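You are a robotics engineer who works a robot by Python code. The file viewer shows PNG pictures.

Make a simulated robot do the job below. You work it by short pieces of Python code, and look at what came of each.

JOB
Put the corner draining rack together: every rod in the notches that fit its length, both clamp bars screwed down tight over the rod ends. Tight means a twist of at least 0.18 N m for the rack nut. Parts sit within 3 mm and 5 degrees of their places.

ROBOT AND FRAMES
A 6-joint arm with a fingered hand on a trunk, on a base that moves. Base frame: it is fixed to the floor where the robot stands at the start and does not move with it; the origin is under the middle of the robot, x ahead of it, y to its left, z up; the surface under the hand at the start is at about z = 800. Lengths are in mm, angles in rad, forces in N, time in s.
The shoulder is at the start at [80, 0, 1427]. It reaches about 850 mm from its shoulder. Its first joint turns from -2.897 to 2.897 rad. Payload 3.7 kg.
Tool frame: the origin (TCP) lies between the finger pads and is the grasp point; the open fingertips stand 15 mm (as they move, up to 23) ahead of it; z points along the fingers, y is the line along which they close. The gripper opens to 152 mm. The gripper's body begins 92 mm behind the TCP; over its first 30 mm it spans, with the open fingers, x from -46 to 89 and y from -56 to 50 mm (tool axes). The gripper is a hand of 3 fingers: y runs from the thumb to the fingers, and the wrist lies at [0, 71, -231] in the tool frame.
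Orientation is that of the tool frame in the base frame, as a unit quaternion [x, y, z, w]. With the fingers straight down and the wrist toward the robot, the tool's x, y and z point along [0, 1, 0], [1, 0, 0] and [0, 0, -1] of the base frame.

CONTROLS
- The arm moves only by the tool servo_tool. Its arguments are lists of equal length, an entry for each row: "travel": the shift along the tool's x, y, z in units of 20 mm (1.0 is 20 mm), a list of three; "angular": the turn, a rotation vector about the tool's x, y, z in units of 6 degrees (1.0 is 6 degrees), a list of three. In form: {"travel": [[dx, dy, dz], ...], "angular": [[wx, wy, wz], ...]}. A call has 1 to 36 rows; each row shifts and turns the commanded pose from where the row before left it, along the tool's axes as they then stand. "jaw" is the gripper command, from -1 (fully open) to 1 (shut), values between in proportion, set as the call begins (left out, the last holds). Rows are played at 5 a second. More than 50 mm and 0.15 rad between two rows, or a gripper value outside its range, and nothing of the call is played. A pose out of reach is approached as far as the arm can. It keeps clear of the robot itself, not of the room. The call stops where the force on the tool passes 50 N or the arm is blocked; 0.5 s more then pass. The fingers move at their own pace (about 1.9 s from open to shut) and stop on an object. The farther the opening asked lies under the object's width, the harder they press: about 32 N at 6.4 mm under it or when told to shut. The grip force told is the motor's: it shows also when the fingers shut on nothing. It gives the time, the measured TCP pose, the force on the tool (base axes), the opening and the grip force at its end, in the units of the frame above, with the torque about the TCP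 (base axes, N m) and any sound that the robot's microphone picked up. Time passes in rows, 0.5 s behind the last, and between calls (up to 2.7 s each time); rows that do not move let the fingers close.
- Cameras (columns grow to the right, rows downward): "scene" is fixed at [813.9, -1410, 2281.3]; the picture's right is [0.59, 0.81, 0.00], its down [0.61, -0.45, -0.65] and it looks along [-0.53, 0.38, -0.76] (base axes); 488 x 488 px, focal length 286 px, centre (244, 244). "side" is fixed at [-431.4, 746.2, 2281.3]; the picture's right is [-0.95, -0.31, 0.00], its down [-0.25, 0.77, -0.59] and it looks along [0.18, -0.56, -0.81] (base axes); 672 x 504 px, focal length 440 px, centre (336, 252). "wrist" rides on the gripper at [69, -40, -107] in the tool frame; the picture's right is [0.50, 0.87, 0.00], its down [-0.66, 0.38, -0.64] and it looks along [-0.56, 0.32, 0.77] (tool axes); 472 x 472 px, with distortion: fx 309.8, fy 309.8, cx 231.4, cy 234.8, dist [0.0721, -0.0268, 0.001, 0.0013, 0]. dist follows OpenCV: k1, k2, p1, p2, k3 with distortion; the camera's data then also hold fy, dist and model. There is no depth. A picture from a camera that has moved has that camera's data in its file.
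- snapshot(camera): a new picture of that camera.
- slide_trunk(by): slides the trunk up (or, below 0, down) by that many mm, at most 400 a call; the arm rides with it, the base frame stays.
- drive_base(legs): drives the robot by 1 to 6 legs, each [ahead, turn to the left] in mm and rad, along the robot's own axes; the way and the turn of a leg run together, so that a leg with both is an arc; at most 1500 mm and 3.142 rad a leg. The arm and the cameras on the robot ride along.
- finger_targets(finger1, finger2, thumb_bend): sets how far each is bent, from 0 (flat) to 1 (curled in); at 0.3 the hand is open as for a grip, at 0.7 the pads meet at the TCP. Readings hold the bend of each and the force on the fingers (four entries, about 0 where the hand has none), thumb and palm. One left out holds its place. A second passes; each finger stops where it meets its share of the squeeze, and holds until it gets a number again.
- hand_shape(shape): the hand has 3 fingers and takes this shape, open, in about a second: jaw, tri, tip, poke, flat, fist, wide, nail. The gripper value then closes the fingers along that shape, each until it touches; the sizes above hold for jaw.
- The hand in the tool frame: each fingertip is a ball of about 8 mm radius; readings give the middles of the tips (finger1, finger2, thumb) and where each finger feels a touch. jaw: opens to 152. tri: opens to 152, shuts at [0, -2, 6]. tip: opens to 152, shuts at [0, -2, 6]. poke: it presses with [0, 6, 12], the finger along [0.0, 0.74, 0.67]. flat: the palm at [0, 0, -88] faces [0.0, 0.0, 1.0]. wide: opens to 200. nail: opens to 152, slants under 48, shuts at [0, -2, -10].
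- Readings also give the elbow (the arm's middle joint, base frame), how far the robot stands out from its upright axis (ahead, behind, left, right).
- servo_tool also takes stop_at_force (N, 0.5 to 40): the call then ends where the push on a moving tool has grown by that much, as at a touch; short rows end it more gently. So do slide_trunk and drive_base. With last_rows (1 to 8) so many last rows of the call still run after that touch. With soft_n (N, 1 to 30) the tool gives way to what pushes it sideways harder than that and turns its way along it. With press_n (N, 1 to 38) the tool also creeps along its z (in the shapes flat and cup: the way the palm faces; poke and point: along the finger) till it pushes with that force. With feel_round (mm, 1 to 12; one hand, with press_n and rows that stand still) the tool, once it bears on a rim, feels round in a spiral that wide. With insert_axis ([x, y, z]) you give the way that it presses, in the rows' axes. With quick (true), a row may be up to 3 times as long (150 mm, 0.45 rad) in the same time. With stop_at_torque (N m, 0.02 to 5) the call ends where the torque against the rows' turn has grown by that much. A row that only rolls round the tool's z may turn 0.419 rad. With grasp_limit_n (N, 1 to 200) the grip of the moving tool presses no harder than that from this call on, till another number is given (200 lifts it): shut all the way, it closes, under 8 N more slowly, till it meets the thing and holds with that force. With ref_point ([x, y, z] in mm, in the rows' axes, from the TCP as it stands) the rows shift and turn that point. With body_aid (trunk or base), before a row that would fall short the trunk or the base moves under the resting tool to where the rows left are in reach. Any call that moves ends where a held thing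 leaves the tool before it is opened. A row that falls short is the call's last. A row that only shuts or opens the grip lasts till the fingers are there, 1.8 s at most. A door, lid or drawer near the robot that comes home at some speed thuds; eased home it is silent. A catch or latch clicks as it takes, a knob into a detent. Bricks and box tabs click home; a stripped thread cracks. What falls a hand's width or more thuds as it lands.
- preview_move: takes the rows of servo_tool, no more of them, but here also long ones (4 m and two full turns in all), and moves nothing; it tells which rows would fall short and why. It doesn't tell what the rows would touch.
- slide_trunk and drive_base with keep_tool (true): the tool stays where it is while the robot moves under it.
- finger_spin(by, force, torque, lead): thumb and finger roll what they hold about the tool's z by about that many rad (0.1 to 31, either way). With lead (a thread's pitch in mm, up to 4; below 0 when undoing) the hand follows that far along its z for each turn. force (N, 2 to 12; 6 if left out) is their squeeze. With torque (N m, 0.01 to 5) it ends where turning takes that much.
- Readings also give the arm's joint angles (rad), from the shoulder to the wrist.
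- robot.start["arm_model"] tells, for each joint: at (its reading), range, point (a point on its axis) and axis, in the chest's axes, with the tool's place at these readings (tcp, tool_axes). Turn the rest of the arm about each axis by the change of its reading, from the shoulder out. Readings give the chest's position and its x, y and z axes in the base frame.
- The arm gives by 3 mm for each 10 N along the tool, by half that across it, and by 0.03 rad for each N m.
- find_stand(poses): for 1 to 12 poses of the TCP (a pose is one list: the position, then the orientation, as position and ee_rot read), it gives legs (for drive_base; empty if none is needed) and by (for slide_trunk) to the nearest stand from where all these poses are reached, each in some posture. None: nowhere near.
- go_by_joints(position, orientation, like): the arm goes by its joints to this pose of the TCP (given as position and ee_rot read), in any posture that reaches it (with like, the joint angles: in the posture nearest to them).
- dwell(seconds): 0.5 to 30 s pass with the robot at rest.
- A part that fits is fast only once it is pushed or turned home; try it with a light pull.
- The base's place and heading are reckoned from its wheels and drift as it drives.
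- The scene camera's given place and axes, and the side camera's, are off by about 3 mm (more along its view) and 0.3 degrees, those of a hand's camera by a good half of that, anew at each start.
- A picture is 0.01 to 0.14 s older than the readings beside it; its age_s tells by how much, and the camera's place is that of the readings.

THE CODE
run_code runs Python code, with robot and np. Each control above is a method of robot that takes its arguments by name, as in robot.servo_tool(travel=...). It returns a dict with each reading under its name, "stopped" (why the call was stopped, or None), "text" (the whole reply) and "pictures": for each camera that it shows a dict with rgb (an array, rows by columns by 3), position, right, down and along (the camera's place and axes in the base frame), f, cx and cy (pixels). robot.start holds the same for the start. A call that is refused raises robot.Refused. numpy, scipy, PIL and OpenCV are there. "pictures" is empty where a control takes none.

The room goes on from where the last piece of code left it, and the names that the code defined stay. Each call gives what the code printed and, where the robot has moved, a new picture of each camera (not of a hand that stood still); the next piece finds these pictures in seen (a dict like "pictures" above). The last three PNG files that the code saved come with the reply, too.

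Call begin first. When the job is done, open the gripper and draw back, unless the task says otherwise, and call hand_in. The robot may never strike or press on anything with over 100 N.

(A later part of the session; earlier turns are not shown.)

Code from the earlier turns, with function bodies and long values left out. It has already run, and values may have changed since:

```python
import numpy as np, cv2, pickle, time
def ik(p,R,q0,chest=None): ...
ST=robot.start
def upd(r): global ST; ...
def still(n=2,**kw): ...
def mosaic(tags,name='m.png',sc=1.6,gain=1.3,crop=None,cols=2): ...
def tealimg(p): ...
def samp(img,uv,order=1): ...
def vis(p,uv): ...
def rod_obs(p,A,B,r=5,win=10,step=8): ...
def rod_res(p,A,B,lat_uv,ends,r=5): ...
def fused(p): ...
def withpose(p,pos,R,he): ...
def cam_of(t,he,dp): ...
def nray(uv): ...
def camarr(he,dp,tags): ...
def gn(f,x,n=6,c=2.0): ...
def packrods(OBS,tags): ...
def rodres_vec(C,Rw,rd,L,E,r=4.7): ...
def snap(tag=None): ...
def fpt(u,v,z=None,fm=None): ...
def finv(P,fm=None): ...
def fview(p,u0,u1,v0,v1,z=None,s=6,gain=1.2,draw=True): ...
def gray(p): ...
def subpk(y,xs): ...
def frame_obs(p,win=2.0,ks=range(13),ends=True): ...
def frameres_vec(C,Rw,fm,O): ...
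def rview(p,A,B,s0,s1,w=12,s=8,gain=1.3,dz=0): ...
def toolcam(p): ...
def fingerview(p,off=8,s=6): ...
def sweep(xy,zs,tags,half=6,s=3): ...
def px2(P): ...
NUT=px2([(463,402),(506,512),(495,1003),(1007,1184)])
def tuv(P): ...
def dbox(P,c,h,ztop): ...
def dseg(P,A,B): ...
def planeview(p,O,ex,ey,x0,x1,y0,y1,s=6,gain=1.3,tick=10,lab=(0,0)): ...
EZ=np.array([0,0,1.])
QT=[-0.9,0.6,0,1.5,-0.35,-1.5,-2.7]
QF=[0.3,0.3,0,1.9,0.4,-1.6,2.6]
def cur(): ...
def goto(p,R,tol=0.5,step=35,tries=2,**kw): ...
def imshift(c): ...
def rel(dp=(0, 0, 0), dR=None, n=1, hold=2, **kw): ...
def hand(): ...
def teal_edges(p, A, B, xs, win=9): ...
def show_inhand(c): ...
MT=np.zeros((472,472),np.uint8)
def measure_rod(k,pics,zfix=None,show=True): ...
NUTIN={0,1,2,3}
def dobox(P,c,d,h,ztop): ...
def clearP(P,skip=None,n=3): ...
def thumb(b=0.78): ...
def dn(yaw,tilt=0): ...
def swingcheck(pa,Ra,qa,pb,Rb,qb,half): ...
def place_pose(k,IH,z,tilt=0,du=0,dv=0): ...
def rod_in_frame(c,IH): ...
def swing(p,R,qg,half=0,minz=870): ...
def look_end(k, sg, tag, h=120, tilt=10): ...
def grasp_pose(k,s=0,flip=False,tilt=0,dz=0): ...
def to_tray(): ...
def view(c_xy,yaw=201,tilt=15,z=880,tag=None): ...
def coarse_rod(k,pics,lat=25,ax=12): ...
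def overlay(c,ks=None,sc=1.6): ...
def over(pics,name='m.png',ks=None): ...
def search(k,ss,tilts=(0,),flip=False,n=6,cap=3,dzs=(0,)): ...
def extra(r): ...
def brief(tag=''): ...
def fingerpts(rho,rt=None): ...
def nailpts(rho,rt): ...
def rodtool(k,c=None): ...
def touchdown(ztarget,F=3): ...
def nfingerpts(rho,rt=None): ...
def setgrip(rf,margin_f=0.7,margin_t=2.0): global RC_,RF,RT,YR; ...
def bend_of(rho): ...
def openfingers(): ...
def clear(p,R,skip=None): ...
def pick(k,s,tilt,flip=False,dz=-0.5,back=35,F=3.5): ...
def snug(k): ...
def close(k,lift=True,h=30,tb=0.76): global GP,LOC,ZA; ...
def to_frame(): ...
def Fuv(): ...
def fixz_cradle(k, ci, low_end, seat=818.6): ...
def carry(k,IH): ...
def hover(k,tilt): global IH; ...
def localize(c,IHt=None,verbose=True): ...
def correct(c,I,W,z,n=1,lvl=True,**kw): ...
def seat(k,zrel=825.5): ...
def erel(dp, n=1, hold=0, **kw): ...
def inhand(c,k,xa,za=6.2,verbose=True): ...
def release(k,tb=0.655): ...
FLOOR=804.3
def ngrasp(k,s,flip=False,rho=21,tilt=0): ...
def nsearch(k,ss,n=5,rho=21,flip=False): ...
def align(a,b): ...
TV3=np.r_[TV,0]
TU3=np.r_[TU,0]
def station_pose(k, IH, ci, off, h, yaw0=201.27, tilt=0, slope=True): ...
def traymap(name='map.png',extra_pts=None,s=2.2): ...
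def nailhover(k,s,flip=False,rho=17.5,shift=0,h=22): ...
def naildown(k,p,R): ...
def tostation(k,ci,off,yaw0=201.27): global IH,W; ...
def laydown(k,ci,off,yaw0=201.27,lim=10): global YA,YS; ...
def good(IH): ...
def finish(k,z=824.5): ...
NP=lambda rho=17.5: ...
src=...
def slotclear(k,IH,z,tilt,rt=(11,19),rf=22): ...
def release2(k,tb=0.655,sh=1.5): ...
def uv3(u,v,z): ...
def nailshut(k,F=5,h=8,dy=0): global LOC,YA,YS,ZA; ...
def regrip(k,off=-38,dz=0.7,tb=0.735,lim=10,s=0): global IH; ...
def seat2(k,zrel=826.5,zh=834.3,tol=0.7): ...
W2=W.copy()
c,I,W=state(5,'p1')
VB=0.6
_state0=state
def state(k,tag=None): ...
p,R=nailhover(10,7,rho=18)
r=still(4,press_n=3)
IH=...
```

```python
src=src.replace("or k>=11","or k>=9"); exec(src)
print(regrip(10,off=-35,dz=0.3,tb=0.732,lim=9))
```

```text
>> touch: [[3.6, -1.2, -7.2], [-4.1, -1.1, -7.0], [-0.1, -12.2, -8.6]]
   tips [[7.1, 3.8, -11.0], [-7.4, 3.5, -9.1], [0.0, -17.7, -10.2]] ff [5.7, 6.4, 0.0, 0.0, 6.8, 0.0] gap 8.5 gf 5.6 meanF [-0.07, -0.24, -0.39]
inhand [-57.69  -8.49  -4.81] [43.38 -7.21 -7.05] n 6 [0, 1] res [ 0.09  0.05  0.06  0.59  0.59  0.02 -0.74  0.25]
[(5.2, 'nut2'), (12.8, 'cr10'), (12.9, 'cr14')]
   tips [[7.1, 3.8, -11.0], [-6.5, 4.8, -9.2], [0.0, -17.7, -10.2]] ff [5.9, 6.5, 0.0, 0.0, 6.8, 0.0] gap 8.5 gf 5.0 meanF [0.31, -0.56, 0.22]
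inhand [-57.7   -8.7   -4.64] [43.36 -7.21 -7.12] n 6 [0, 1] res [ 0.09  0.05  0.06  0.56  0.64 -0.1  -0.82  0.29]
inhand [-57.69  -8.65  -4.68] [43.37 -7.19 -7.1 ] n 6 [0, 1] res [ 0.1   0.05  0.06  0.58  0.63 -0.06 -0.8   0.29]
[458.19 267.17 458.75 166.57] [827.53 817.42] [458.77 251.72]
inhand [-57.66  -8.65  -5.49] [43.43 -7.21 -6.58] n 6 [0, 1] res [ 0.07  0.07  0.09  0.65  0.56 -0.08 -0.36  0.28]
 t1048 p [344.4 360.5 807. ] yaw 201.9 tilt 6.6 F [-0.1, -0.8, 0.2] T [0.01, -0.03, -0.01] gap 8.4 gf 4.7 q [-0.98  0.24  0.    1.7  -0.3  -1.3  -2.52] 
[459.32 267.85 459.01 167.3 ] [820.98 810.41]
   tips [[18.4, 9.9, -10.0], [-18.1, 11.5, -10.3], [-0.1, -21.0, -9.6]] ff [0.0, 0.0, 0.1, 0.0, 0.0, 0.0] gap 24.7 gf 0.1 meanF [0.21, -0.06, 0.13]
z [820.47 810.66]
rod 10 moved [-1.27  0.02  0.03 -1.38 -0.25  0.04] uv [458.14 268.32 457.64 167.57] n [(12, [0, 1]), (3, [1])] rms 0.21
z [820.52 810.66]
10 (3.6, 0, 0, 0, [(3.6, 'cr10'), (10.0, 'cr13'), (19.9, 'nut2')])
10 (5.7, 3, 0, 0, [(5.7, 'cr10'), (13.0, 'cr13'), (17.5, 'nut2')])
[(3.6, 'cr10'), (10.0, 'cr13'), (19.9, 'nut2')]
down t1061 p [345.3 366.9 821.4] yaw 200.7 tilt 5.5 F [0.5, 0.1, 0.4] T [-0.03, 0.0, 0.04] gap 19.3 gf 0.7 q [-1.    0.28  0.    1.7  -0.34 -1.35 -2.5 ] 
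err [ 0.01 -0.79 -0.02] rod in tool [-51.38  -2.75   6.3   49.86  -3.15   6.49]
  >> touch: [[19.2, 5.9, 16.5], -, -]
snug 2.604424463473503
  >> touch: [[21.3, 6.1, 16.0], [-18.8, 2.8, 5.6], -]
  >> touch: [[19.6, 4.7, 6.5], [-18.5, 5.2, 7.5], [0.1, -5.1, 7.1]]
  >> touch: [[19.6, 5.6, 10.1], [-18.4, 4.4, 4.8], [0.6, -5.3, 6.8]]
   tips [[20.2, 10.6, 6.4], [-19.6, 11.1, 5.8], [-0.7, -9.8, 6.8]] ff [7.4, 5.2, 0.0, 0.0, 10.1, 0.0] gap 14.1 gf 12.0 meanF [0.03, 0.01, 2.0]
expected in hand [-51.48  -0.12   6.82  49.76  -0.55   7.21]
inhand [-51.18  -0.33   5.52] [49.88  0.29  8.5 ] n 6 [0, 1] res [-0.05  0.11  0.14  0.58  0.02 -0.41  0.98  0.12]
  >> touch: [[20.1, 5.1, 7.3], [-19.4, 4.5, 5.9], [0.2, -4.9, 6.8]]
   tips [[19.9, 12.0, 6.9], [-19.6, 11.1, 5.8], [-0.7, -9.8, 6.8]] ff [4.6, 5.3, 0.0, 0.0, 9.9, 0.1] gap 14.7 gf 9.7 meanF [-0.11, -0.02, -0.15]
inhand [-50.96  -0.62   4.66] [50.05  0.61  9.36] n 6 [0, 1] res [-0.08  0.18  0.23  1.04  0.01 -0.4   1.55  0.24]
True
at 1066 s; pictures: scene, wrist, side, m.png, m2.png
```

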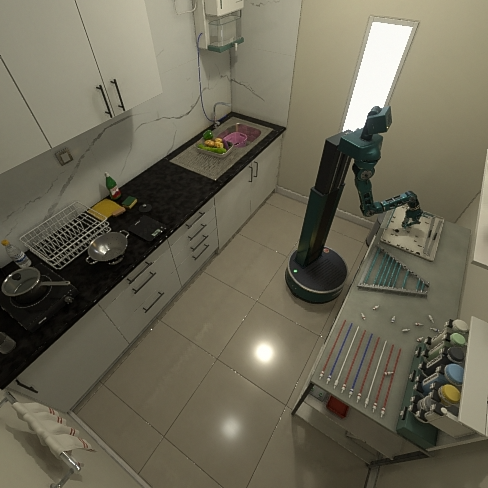

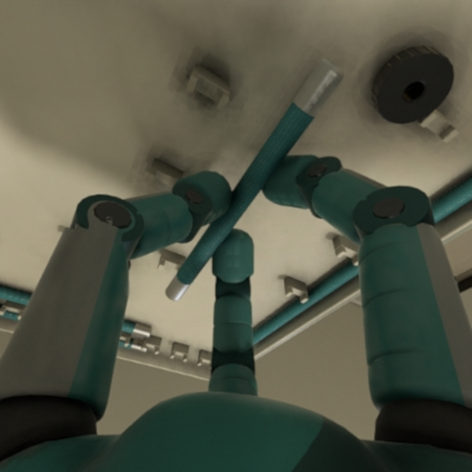

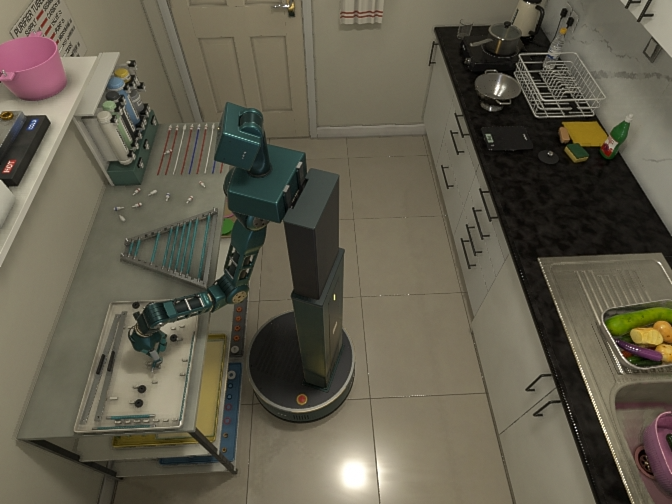

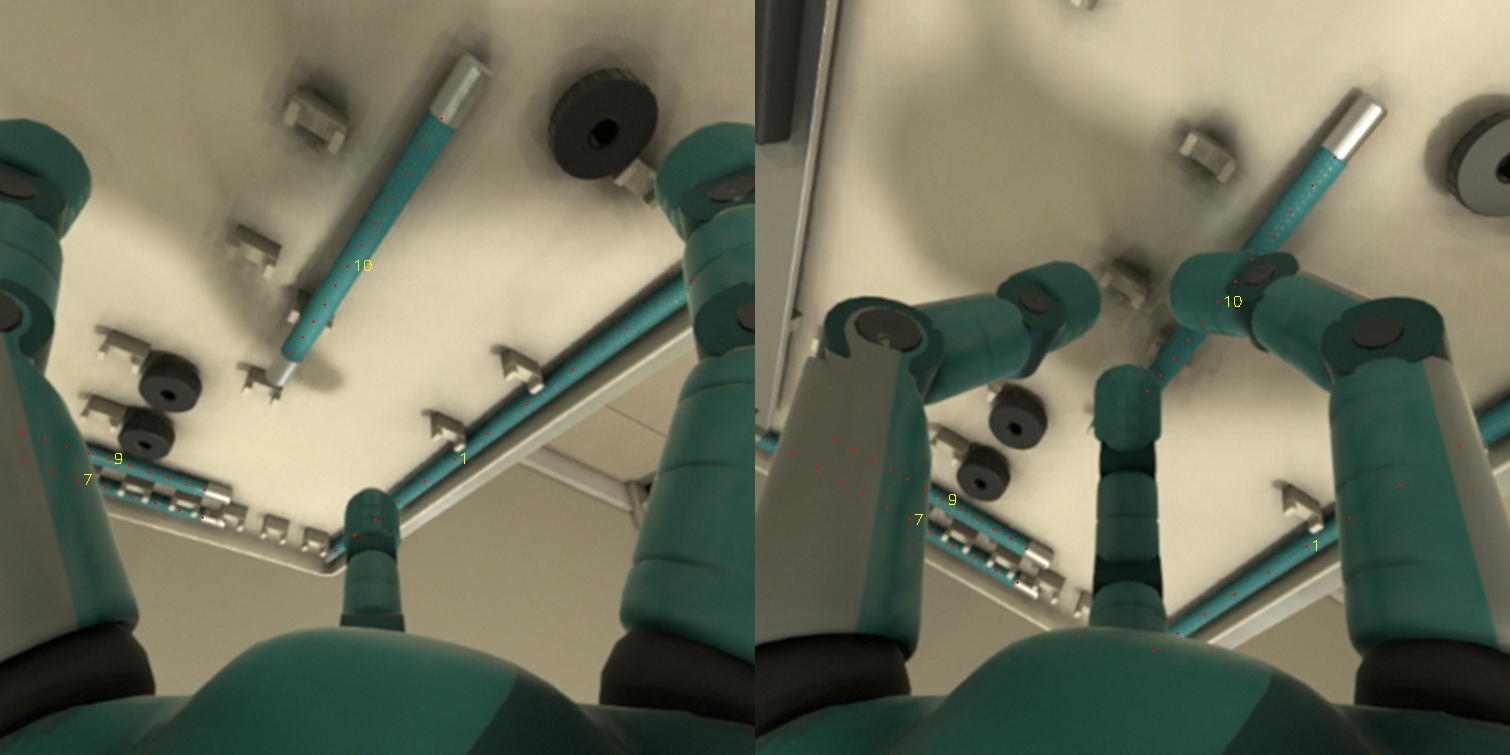

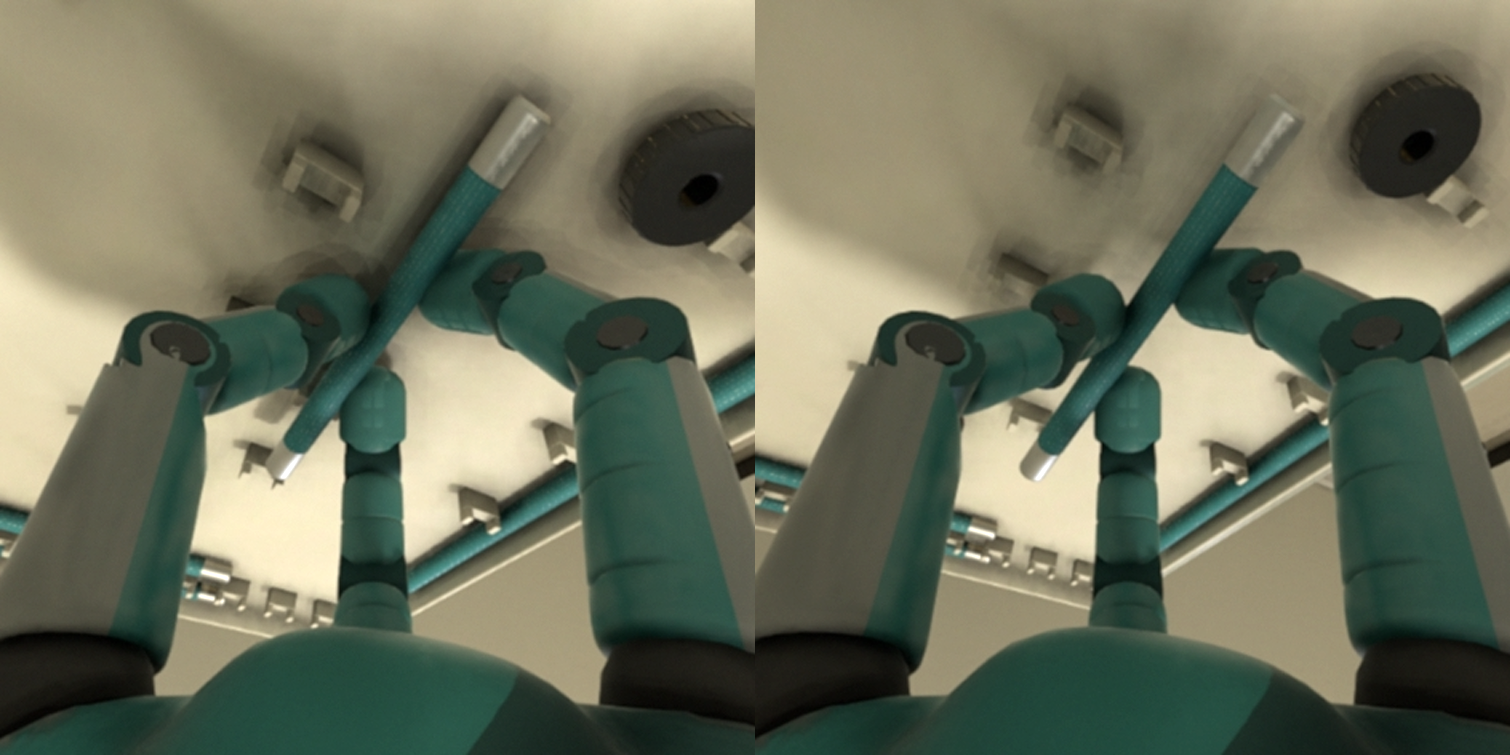

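```python
for tilt in (12,18,24): print(tilt,[slotclear(10,IH,z,tilt,rt=(11,16)) for z in (824.5,826)])
VB=0.2
carry(10,IH); hover(10,18); ok=seat2(10,825.5); print(ok); mosaic(['p0','p1'],sc=2)
```

```text
12 [[(11, -3.5)], [(11, -2.5)]]
18 [[(11, -1.9)], [(11, -0.8)]]
24 [[(11, -0.1)], [(11, 1.1)]]
  >> touch: [[20.0, 4.9, 6.4], [-18.8, 4.9, 6.1], [0.6, -5.0, 6.1]]
  >> touch: [[19.4, 5.5, 6.5], [-19.2, 5.4, 6.3], [0.5, -5.2, 6.9]]
   tips [[19.9, 12.0, 6.9], [-19.6, 11.1, 5.8], [0.2, -9.5, 5.2]] ff [4.5, 5.1, 0.0, 0.0, 9.5, 0.1] gap 14.6 gf 9.3 meanF [-0.11, -0.02, -0.15]
inhand [-50.87  -0.52   4.4 ] [50.11  0.92  9.6 ] n 6 [0, 1] res [-0.09  0.21  0.26  1.21 -0.   -0.3   1.72  0.29]
inhand [-50.85  -0.49   4.44] [50.14  0.89  9.59] n 6 [0, 1] res [-0.08  0.21  0.26  1.26  0.02 -0.3   1.7   0.27]
in frame [  0.1   51.74 838.87  -0.2  -49.39 838.78]
 t1082 p [659.4 -19.2 846.5] yaw 201.9 tilt 18.2 F [0.3, 0.5, -0.7] T [0.01, -0.03, 0.01] gap 14.7 gf 9.9 q [ 0.13  0.48  0.    1.34  0.5  -0.92  2.5 ] 
  loc n 8 1 dp [ 0.41  0.24 -0.24  0.01 -0.    0.  ] rms 0.35
  rod ends u [0.5  0.21] v mid 1.40 z [838.67 838.49] inhand [-0.49  4.41  0.9   9.62]
  >> touch: [[20.0, 6.2, 7.0], [-19.0, 4.5, 6.0], [0.8, -4.0, 6.5]]
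  loc n 8 1 dp [ 0.19  0.05 -0.03 -0.   -0.   -0.02] rms 0.22
  rod ends u [-0.36 -0.8 ] v mid 0.84 z [834.14 833.87] inhand [-0.57  4.47  0.98  9.56]
  >> touch: [[19.5, 6.3, 6.5], [-18.5, 5.4, 6.2], [-0.4, -4.2, 6.9]]
  loc n 8 1 dp [ 0.01  0.01 -0.2   0.    0.   -0.02] rms 0.27
  rod ends u [-0.61 -0.2 ] v mid 0.76 z [833.76 834.24] inhand [-0.59  4.45  0.99  9.58]
  >> touch: [[20.4, 6.7, 6.9], [-19.2, 4.4, 6.4], [0.0, -4.0, 6.5]]
  loc n 9 1 dp [-0.22 -0.12  0.07 -0.01 -0.   -0.03] rms 0.24
  rod ends u [0.64 1.14] v mid 0.63 z [834.23 833.81] inhand [-0.6   4.44  0.92  9.6 ]
  >> touch: [[19.3, 6.0, 7.6], [-18.8, 5.1, 5.9], [0.3, -4.2, 7.4]]
  loc n 9 1 dp [ 0.19 -0.12 -0.08 -0.   -0.   -0.03] rms 0.30
  rod ends u [0.47 0.02] v mid -0.19 z [833.97 834.35] inhand [-0.6   4.42  1.    9.6 ]
  >> touch: [[20.0, 6.2, 7.1], [-19.0, 4.8, 6.3], [-0.4, -4.5, 7.4]]
  loc n 9 1 dp [ 0.27  0.13 -0.29  0.01  0.   -0.02] rms 0.36
  rod ends u [ 0.04 -0.4 ] v mid 0.38 z [830.18 830.64] inhand [-0.57  4.47  0.99  9.58]
  >> touch: [[19.9, 6.2, 6.5], [-19.5, 5.0, 7.0], [0.0, -3.8, 6.4]]
  loc n 8 1 dp [ 0.41 -0.05  0.08 -0.   -0.   -0.01] rms 0.23
  rod ends u [-0.    0.58] v mid 0.32 z [825.32 825.63] inhand [-0.46  4.42  0.97  9.6 ]
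   tips [[19.9, 12.0, 6.9], [-19.6, 11.1, 5.8], [0.2, -9.5, 5.2]] ff [4.5, 5.2, 0.0, 0.0, 9.6, 0.1] gap 14.7 gf 9.8 meanF [0.09, 0.31, -0.53]
True
at 1088 s; pictures: scene, wrist, side, m.png
```

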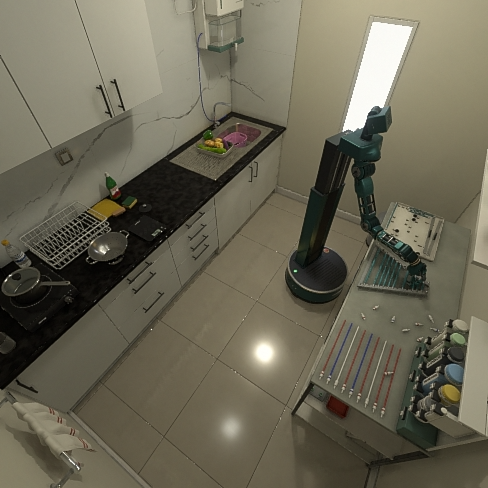

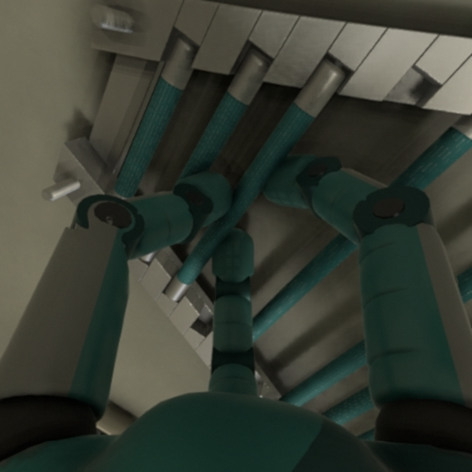

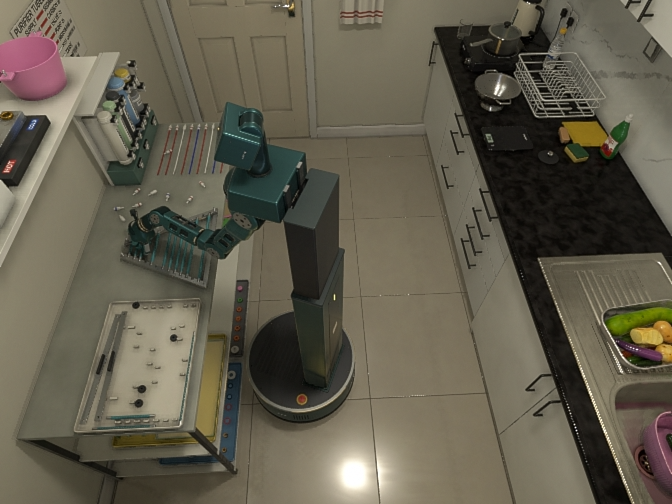

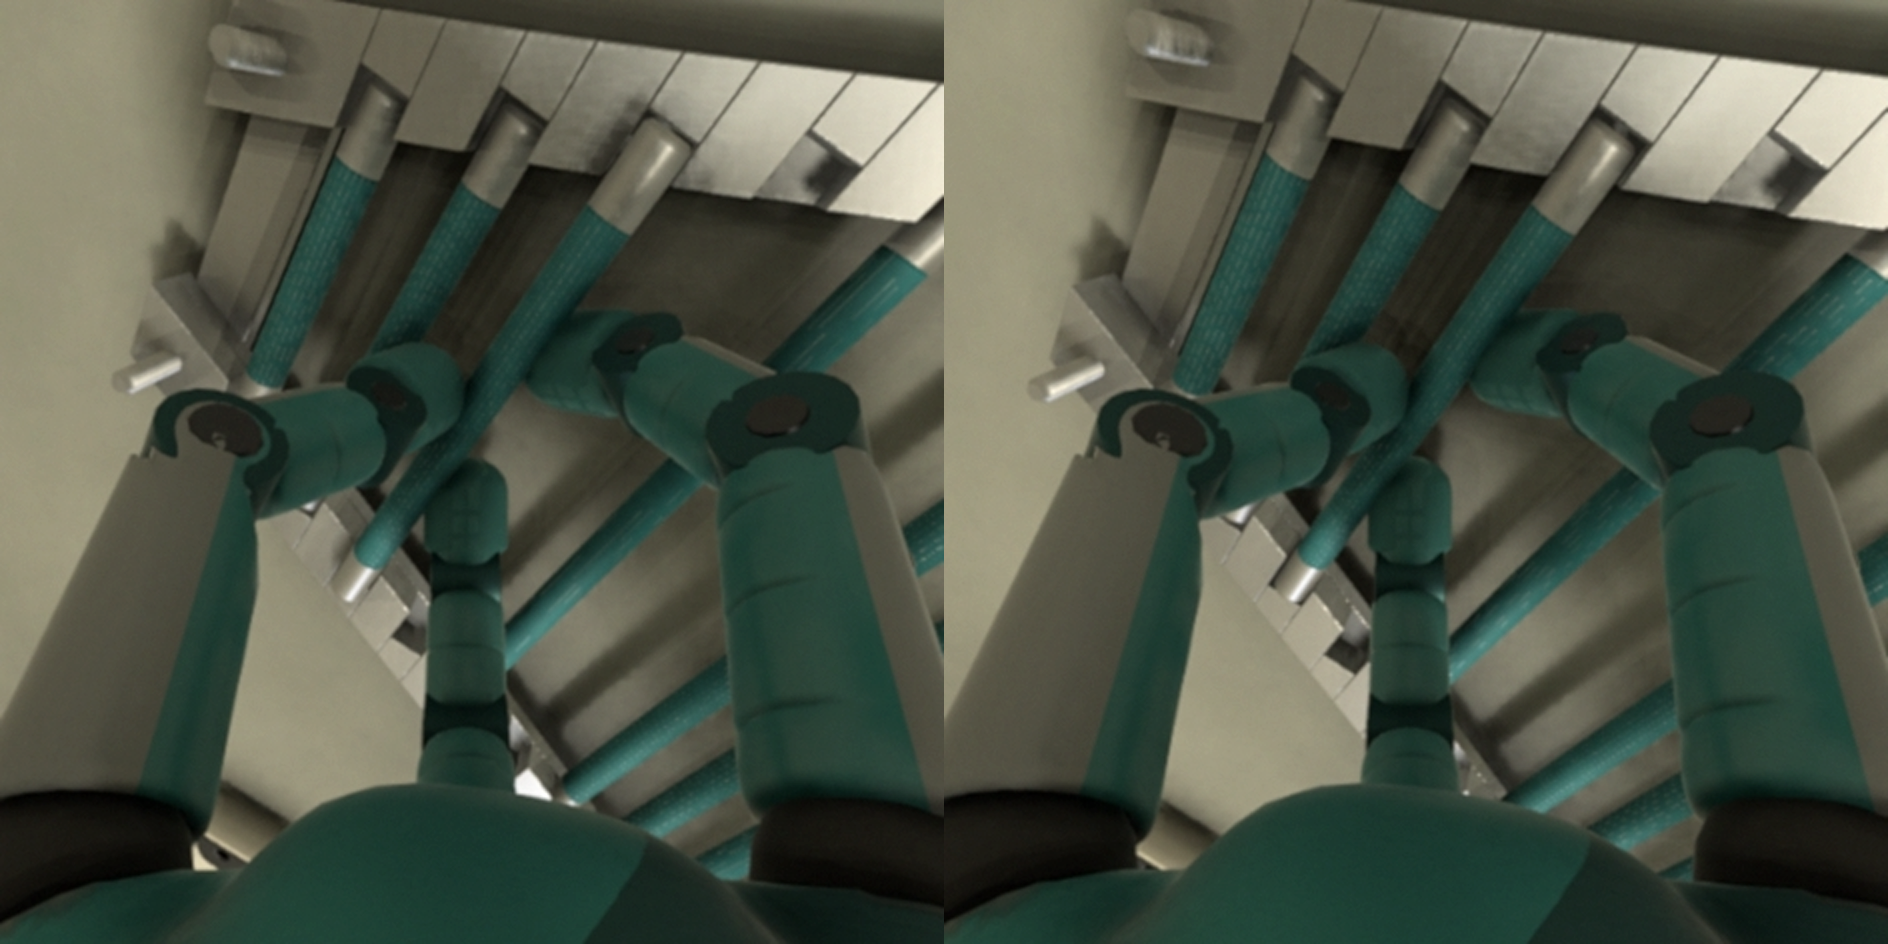

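```python
release2(10,tb=0.668,sh=2.5); mosaic(['r0','r1'],name='m2.png')
goto([620,-30,900],dn(201,15),tries=1); to_tray(); openfingers()
c1=view(uv3(470,360,0)[:2],z=870,tag='a'); c2=view(uv3(560,360,0)[:2],z=870,tilt=20,tag='b')
measure_rod(9,[c1,c2]); measure_rod(7,[c1,c2]); over([c1,c2]); traymap()
```

```text
>> touch: [[20.0, 3.6, 6.3], [-18.6, 2.8, 5.4], -]
  >> touch: [-, [-17.1, 2.7, 4.9], -] | stopped in row 3: the held thing left the tool; the commanded pose is 
  >> touch: [-, [-16.7, 1.8, 4.8], -]
   tips [[18.9, 11.1, 6.6], [-17.2, 9.9, 5.1], [0.2, -16.4, 6.5]] ff [0.3, 0.6, 0.1, 0.0, 0.1, 0.0] gap 18.0 gf 0.3 meanF [-0.53, -0.28, -0.21]
Traceback (most recent call last):
  File "code136", line 4, in <module>
    c1=view(uv3(470,360,0)[:2],z=870,tag='a'); c2=view(uv3(560,360,0)[:2],z=870,tilt=20,tag='b')
                                                  ~~~~^^^^^^^^^^^^^^^^^^^^^^^^^^^^^^^^^^^^^^^^^^
  File "code46", line 29, in view
    goto(p,R,tries=1); c=snap(tag); c['mask']=MT; return c
    ~~~~^^^^^^^^^^^^^
  File "code28", line 20, in goto
    if w>1.0 or dq>0.6: raise Exception('path bad %s %s %s'%(w,dq,q))
                        ^^^^^^^^^^^^^^^^^^^^^^^^^^^^^^^^^^^^^^^^^^^^^
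Exception: path bad 7.717412682768504 0.2732441993428667 [-1.3   1.07  0.    0.24 -1.11 -0.87 -1.63]
at 1109 s; pictures: scene, wrist, side, m2.png
```

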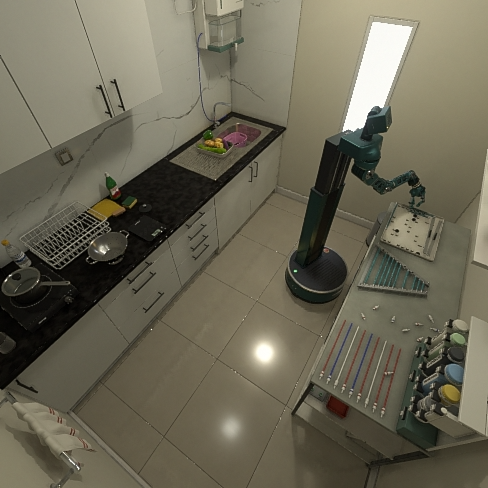

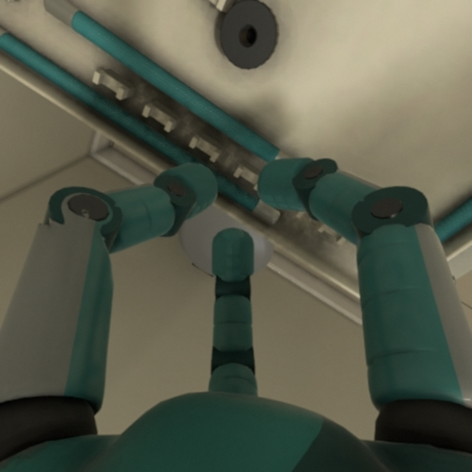

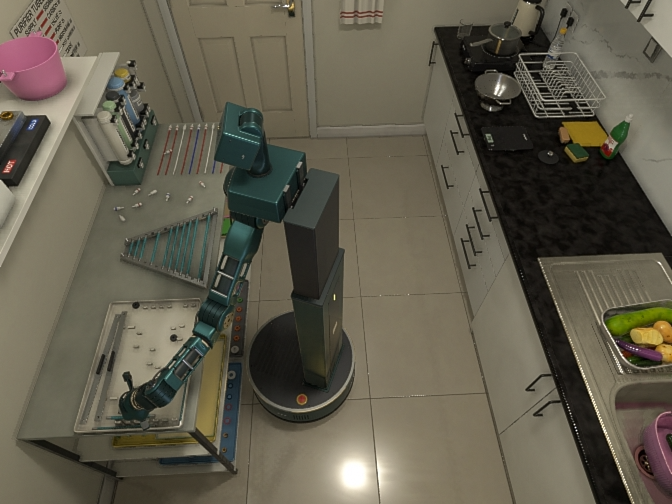

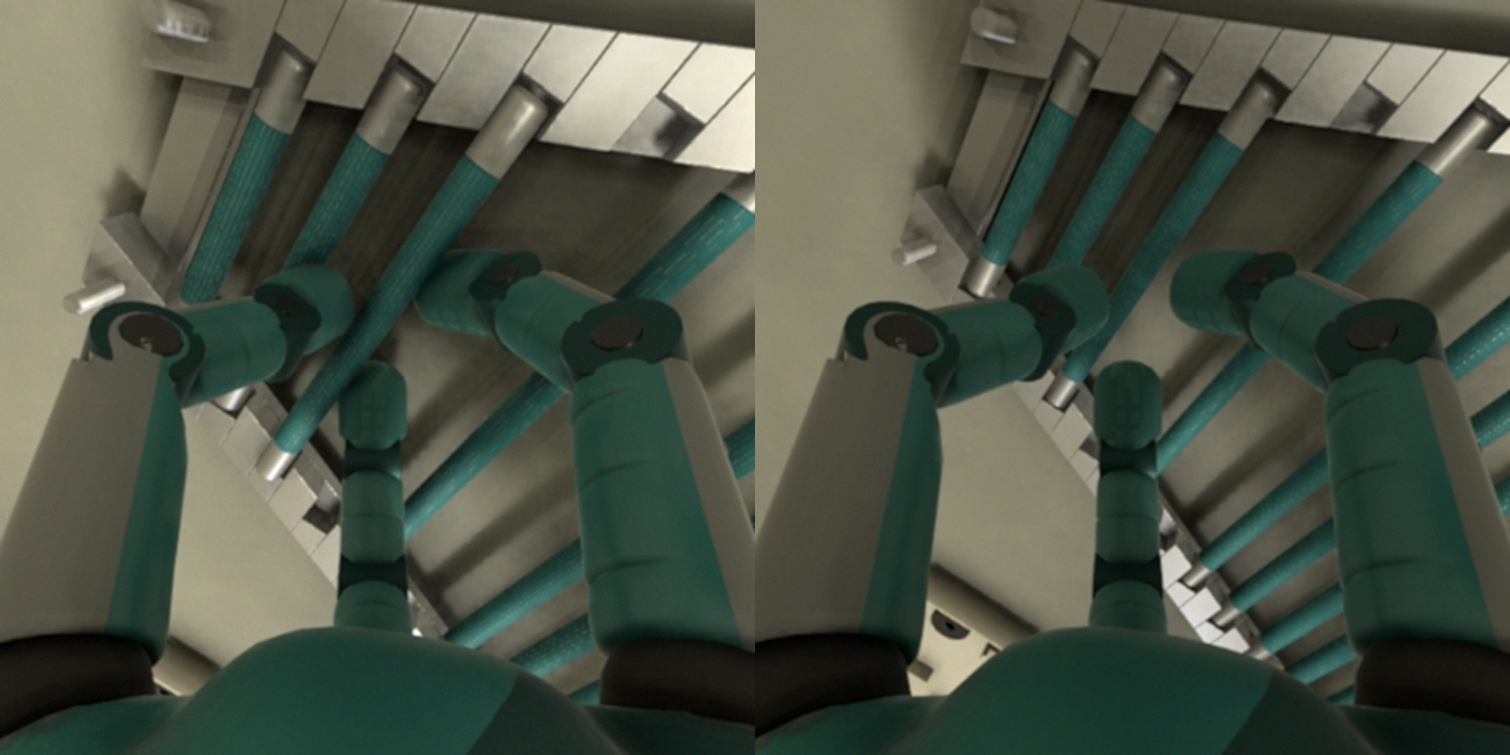

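```python
def reach(p,R,q0=None):
    q,e=ik(p,R,np.array(ST['joint angles']) if q0 is None else q0); return round(float(e),1),np.round(q,2)
def nutclear(i,yaw,rho=25,z=FLOOR+10.3):
    R=dn(yaw,0); p=np.r_[NUT[i],z+6]; NUTIN.discard(i) if isinstance(NUTIN,set) else NUTIN.remove(i)
    c=clearP(np.vstack([fingerpts(r_) for r_ in (rho,19)])@R.T+p)
    NUTIN.add(i) if isinstance(NUTIN,set) else NUTIN.append(i)
    return c,reach(p,R)[0],reach(p+[0,0,40],R)[0]
print(tuv(NUT),NUTIN)
for i in (1,0):
    for yaw in (181,201,221,241,261): print(i,yaw,nutclear(i,yaw))
print([j['range'] for j in robot.start['arm_model']['joints']] if 'joints' in robot.start['arm_model'] else robot.start['arm_model'])
```

```text
[[495.14 374.92]
 [495.2  327.68]
 [419.86 146.25]
 [584.44   4.49]] {0, 1, 2, 3}
1 181 ([(-10.0, 'cr8'), (-5.6, 'cr9'), (-4.8, 'nut0')], 0.0, 0.0)
1 201 ([(-1.7, 'cr8'), (3.1, 'cr9'), (3.9, 'nut0')], 0.0, 0.0)
1 221 ([(5.8, 'cr8'), (14.5, 'cr9'), (15.5, 'nut0')], 0.0, 0.0)
1 241 ([(6.4, 'cr8'), (8.7, 'cr7'), (15.9, 'nut0')], 18.3, 20.8)
1 261 ([(0.0, 'cr8'), (1.5, 'cr7'), (4.4, 'nut0')], 81.4, 85.5)
0 181 ([(-7.4, 'cr7'), (0.5, 'rod9'), (9.0, 'cr4')], 0.8, 0.0)
0 201 ([(-6.3, 'cr7'), (3.4, 'rod9'), (4.4, 'nut1')], 0.0, 0.0)
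0 221 ([(-4.7, 'nut1'), (1.1, 'cr7'), (9.5, 'rod9')], 0.0, 0.0)
0 241 ([(-4.8, 'nut1'), (7.6, 'cr7'), (9.3, 'cr8')], 5.4, 7.8)
0 261 ([(3.5, 'rod9'), (3.9, 'nut1'), (4.4, 'cr7')], 67.4, 72.2)
{'at': [-1.03009, 1.19904, 0.0, 0.48782, 0.65153, -2.00119, 1.21405], 'range': [[-2.86234, 2.86234], [-1.15192, 2.16421], [0.0, 0.0], [0.03491, 2.56563], [-2.86234, 2.86234], [-2.00713, 0.95993], [-3.00197, 3.00197]], 'point': [[80.0, -0.3, 98.3], [80.0, -0.3, 0.1], [129.1, 81.5, -37.1], [250.2, 283.3, -91.2], [295.1, 358.1, -116.3], [386.1, 509.6, -95.7], [341.2, 509.6, -149.3]], 'axis': [[0.0, 0.0002, -1.0], [0.8573, -0.5148, -0.0001], [0.0, 0.0, 0.0], [0.8573, -0.5148, -0.0001], [0.5113, 0.8515, 0.1159], [0.7179, -0.3491, -0.6024], [-0.6427, 0.0003, -0.7661]], 'slides': [False, False, False, False, False, False, False], 'tcp': [315.5, 509.7, -326.3], 'tool_axes': [[0.0, 1.0, 0.0003], [1.0, 0.0, 0.0001], [0.0001, 0.0003, -1.0]]}
at 1109 s; pictures: none, as the robot has not moved
```

```python
def jaw_of(rho): return 1-4*(rho-8)/152
def nutgrab(i,yaw,zc=FLOOR+10.6,F=8,rho=26):
    R=dn(yaw,0); p=np.r_[NUT[i],zc+6]
    goto(p+[0,0,45],R,tries=1)
    upd(robot.hand_shape(shape='tip')); still(6,jaw=jaw_of(rho)); hand(); snap('a')
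    goto(p+[0,0,18],R,step=12); snap('b'); goto(p,R,step=4,tries=1,stop_at_force=3.5); brief()
    r=still(9,jaw=1,grasp_limit_n=F); extra(r); hand(); c=snap('c'); print(c['pose'][0])
goto(uv3(470,340,880),dn(215,5),tries=1)
nutgrab(1,222); rel((0,0,25),n=3); hand(); snap('d'); mosaic(['b','c','d'],sc=1.3,cols=3)
```

```text
tips [[22.5, 12.1, 5.3], [-21.9, 13.2, 6.1], [-0.6, -27.3, 5.7]] ff [0.0, 0.0, 0.0, 0.0, 0.0, 0.1] gap 35.8 gf 0.1 meanF [0.06, 0.1, 0.07]
 t1119 p [342.5 486.3 820.4] yaw 221.8 tilt 0.1 F [0.3, 0.4, 0.1] T [-0.01, 0.0, 0.01] gap 35.8 gf 0.1 q [-1.12  0.61  0.    1.15 -0.28 -1.12 -2.71] 
  >> touch: [[12.5, 6.9, 4.5], [-11.1, 6.4, 5.5], [-0.2, -11.0, 6.3]]
  >> touch: [[12.5, 6.9, 4.5], [-11.1, 6.4, 5.5], [-0.2, -11.0, 6.3]]
   tips [[17.0, 10.3, 4.7], [-15.9, 9.0, 6.5], [0.4, -17.0, 5.7]] ff [7.2, 6.8, 0.1, 0.0, 7.0, 0.0] gap 22.5 gf 7.7 meanF [0.05, 0.05, 0.15]
[342.72 485.61 820.81]
  >> touch: [[12.1, 6.4, 4.9], [-11.5, 6.4, 6.1], [-0.1, -10.8, 5.5]]
   tips [[17.0, 10.3, 4.7], [-15.9, 9.0, 6.5], [0.4, -17.0, 5.7]] ff [7.0, 6.8, 0.1, 0.1, 7.1, 0.0] gap 22.5 gf 8.4 meanF [0.0, -0.28, 0.03]
at 1123 s; pictures: scene, wrist, side, m.png
```

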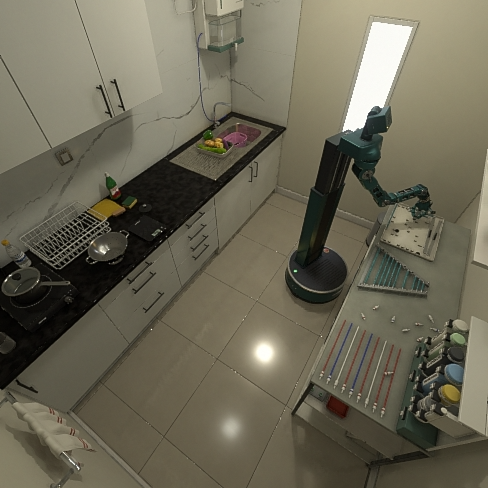

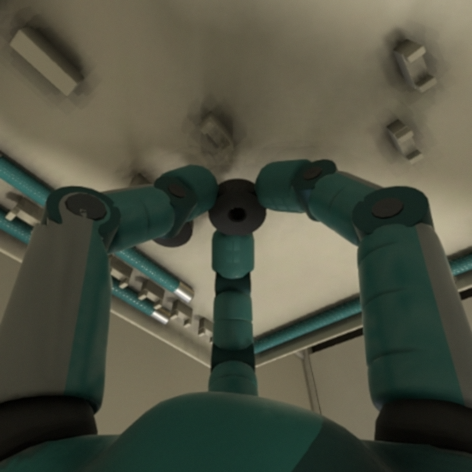

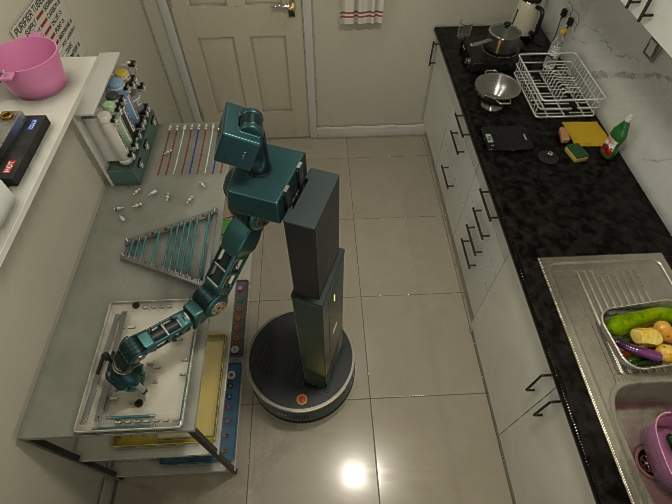

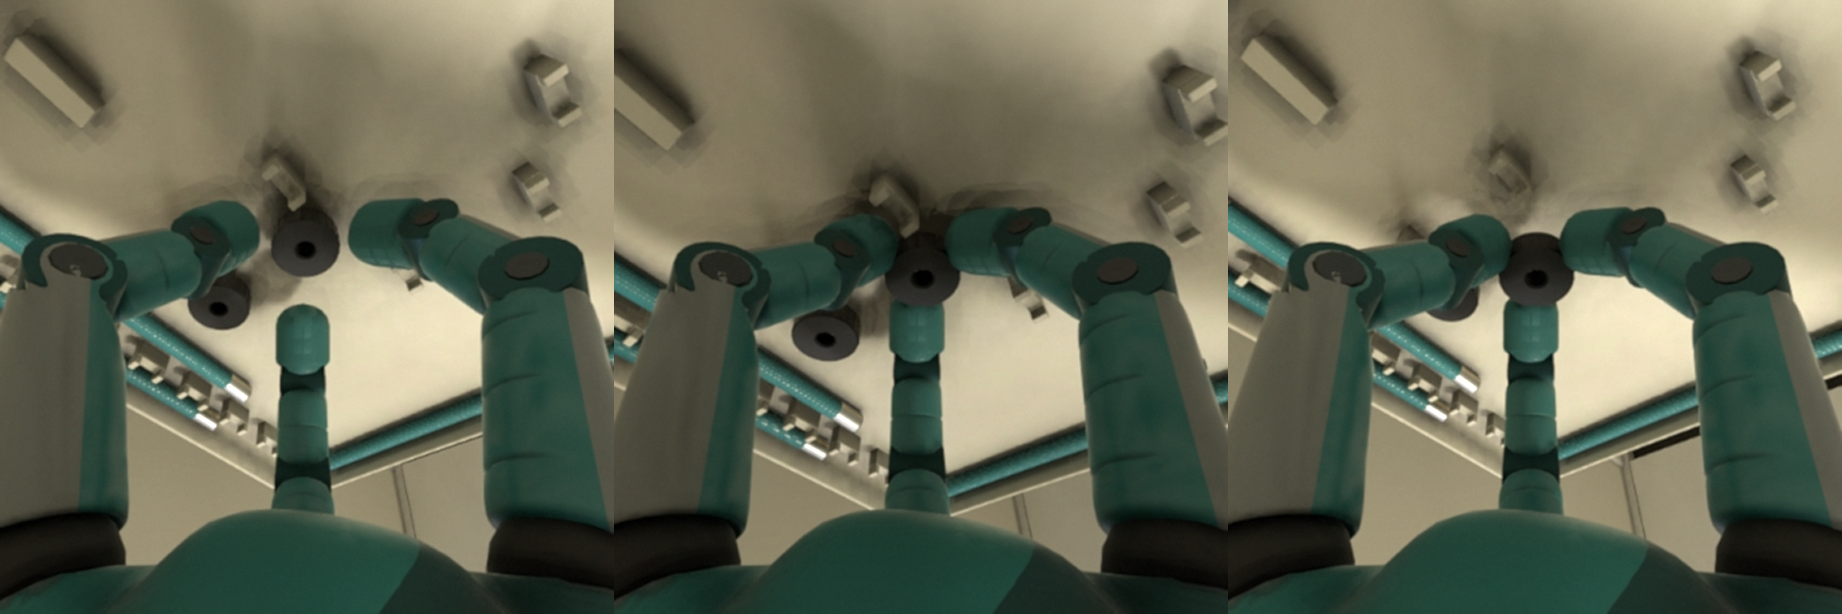

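```python
def nutput(i,u,v,yaw,z=820.8):
    R=dn(yaw,0); p=uv3(u,v,z); goto(p+[0,0,28],R,tries=1); goto(p+[0,0,4],R,step=10); goto(p-[0,0,0.3],R,step=2,tries=1,stop_at_force=3)
    c=snap('e'); NUT[i]=(c['pose'][0]+c['pose'][1]@[0.5,0.7,5])[:2]; still(4,jaw=jaw_of(26)); hand(); erel((0,0,30),n=3,hold=1); snap('f')
nutput(1,515,65,195)
goto(uv3(480,340,870),dn(215,3),tries=1)
print(nutclear(0,226))
nutgrab(0,226); rel((0,0,25),n=3); hand(); snap('d')
if ST['finger_gap']>18: nutput(0,508,140,200)
mosaic(['c','d','f'],sc=1.3,cols=3)
```

```text
tips [[23.2, 12.8, 5.7], [-22.4, 12.5, 6.1], [0.9, -25.7, 5.2]] ff [0.0, 0.0, 0.1, 0.1, 0.0, 0.0] gap 36.1 gf 0.1 meanF [-0.06, 0.04, 0.07]
([(2.8, 'cr7'), (11.6, 'rod9'), (15.9, 'cr8')], 0.0, 0.0)
   tips [[21.9, 13.0, 5.5], [-21.9, 11.9, 5.6], [-0.5, -25.9, 6.4]] ff [0.1, 0.1, 0.0, 0.0, 0.1, 0.1] gap 34.5 gf 0.0 meanF [0.12, -0.02, -0.01]
 t1142 p [325.6 528.7 820.5] yaw 226.0 tilt 0.2 F [0.6, -0.5, -0.4] T [-0.02, 0.0, -0.01] gap 34.6 gf 0.0 q [-1.18  0.73  0.    0.92 -0.28 -1.   -2.69] 
  >> touch: [[10.5, 6.2, 6.4], [-12.1, 7.4, 5.9], [0.1, -12.6, 6.7]]
  >> touch: [[10.5, 6.2, 6.4], [-12.1, 7.4, 5.9], [0.1, -12.6, 6.7]]
   tips [[16.1, 9.1, 6.1], [-17.5, 10.2, 6.3], [0.1, -16.6, 5.9]] ff [7.4, 7.1, 0.0, 0.0, 7.2, 0.0] gap 21.1 gf 7.3 meanF [-0.13, -0.01, 0.26]
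[325.34 529.17 820.84]
  >> touch: [[10.7, 5.9, 6.3], [-11.9, 6.9, 5.7], [-0.4, -12.3, 6.5]]
   tips [[16.1, 9.1, 6.1], [-17.5, 10.2, 6.3], [0.1, -16.6, 5.9]] ff [7.4, 6.9, 0.0, 0.0, 7.3, 0.0] gap 21.1 gf 8.0 meanF [0.47, -0.36, 0.19]
   tips [[23.1, 13.0, 5.4], [-23.2, 12.6, 6.2], [-0.4, -25.4, 6.9]] ff [0.1, 0.1, 0.0, 0.0, 0.0, 0.0] gap 35.7 gf 0.0 meanF [0.12, -0.14, -0.03]
at 1154 s; pictures: scene, wrist, side, m.png
```

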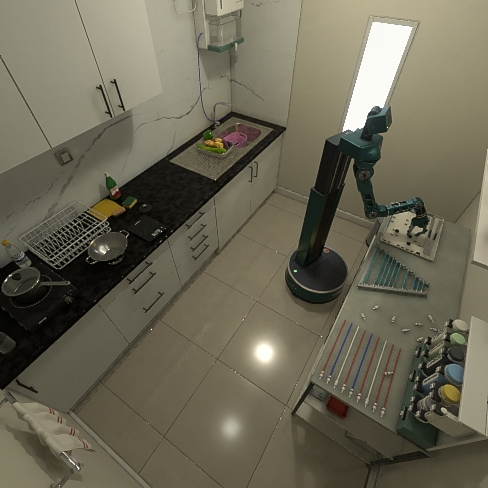

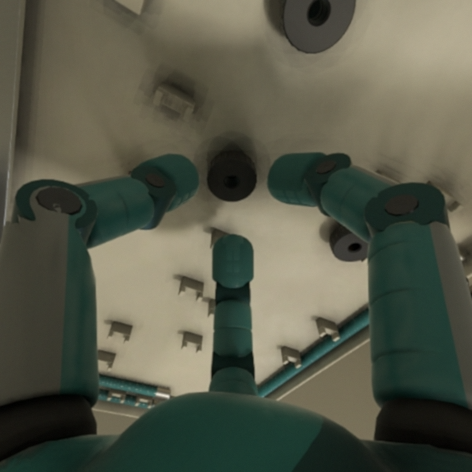

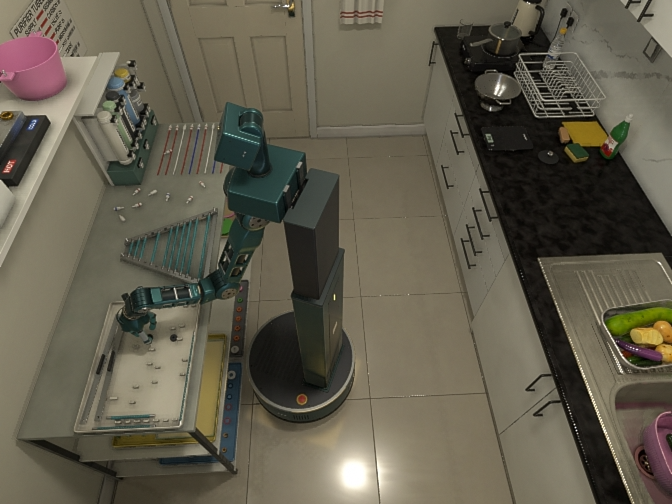

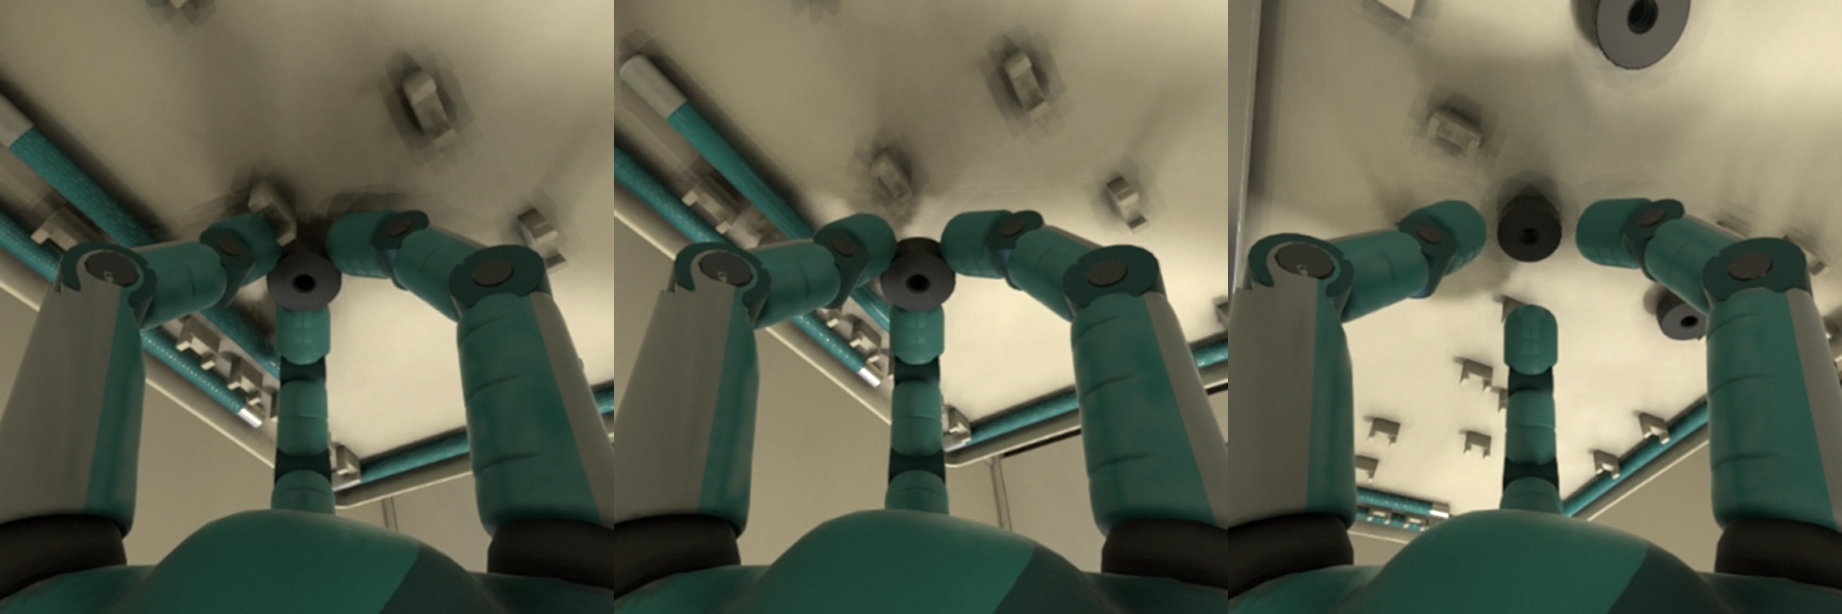

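```python
print(QT,QF)
QX=np.array([-1.2,0.7,0,1.0,0.6,-1.2,2.4])
for (u,v,yaw,tilt) in ((460,410,291,0),(480,410,291,0),(504,410,291,0),(504,410,291,10),(460,370,265,0),(430,355,250,0),(430,355,225,0),(420,385,291,0)):
    print(u,v,yaw,tilt,reach(uv3(u,v,820),dn(yaw,tilt),QX if yaw>245 else QT))
```

```text
[-0.9, 0.6, 0, 1.5, -0.35, -1.5, -2.7] [0.3, 0.3, 0, 1.9, 0.4, -1.6, 2.6]
460 410 291 0 (0.0, array([-1.13,  0.8 ,  0.  ,  0.77,  0.54, -1.11,  2.21]))
480 410 291 0 (0.0, array([-1.11,  0.9 ,  0.  ,  0.56,  0.59, -1.03,  2.11]))
504 410 291 0 (6.2, array([-1.08,  1.05,  0.  ,  0.24,  0.67, -0.88,  1.95]))
504 410 291 10 (0.0, array([-1.02,  0.88,  0.  ,  0.54,  0.82, -0.98,  1.91]))
460 370 265 0 (0.0, array([-1.13,  0.6 ,  0.  ,  1.15,  0.25, -1.1 ,  2.75]))
430 355 250 0 (16.1, array([-1.16,  0.48,  0.  ,  1.36,  0.11, -1.15,  3.  ]))
430 355 225 0 (0.0, array([-1.26,  0.5 ,  0.  ,  1.33, -0.32, -1.21, -2.65]))
420 385 291 0 (0.0, array([-1.15,  0.6 ,  0.  ,  1.16,  0.5 , -1.26,  2.33]))
at 1154 s; pictures: none, as the robot has not moved
```

```python
setgrip(22,0.5,1.0)
upd(robot.finger_targets(finger1=bend_of(27),finger2=bend_of(27),thumb_bend=bend_of(18)))
goto(uv3(450,280,950),dn(210,12),tries=1)
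swing(uv3(440,330,930),dn(291,8),QX,0,860); brief()
R=dn(291.3,8); TH=np.array([0,-17.5,6])
p=uv3(474,422.5,FLOOR+15.5)-R@TH
for dv,dz in ((0,0),(-4,-1),(-8,-1)): print(clearP(fingerpts(27,18)@R.T+p+TV3*dv+EZ*dz,9))
goto(p+[0,0,55],R,tries=1); c1=snap('a'); c1['mask']=MT
goto(p+[0,0,15],R,step=15); c2=snap('b'); c2['mask']=MT; hand()
measure_rod(9,[c1,c2]); measure_rod(7,[c1,c2]); over([c1,c2])
```

```text
t1166 p [291.  466.3 930.1] yaw 291.0 tilt 8.1 F [-0.4, 0.1, 0.2] T [0.01, 0.01, 0.02] gap 24.3 gf 0.1 q [-0.98  0.56  0.    1.62  0.65 -1.6   2.41] 
[(-0.5, 'cr4'), (-0.3, 'cr3'), (4.3, 'cr7')]
[(0.4, 'cr7'), (1.1, 'cr4'), (1.2, 'cr3')]
[(-2.5, 'cr7'), (3.7, 'cr3'), (3.7, 'cr4')]
   tips [[23.8, 12.8, 6.2], [-23.8, 14.7, 6.6], [0.0, -18.8, 5.9]] ff [0.0, 0.1, 0.0, 0.0, 0.1, 0.0] gap 24.3 gf 0.0 meanF [0.14, -0.62, 0.98]
rod 9 moved [-0.29 -0.   -0.02 -0.5   1.61 -0.02] uv [452.42 416.25 575.51 417.55] n [(10, []), (8, [])] rms 0.62
rod 7 moved [ 0.19  0.11  0.   -0.83  2.67  0.  ] uv [444.02 448.41 611.09 451.19] n [(8, []), (6, [])] rms 0.51
at 1169 s; pictures: scene, wrist, side, m.png
```

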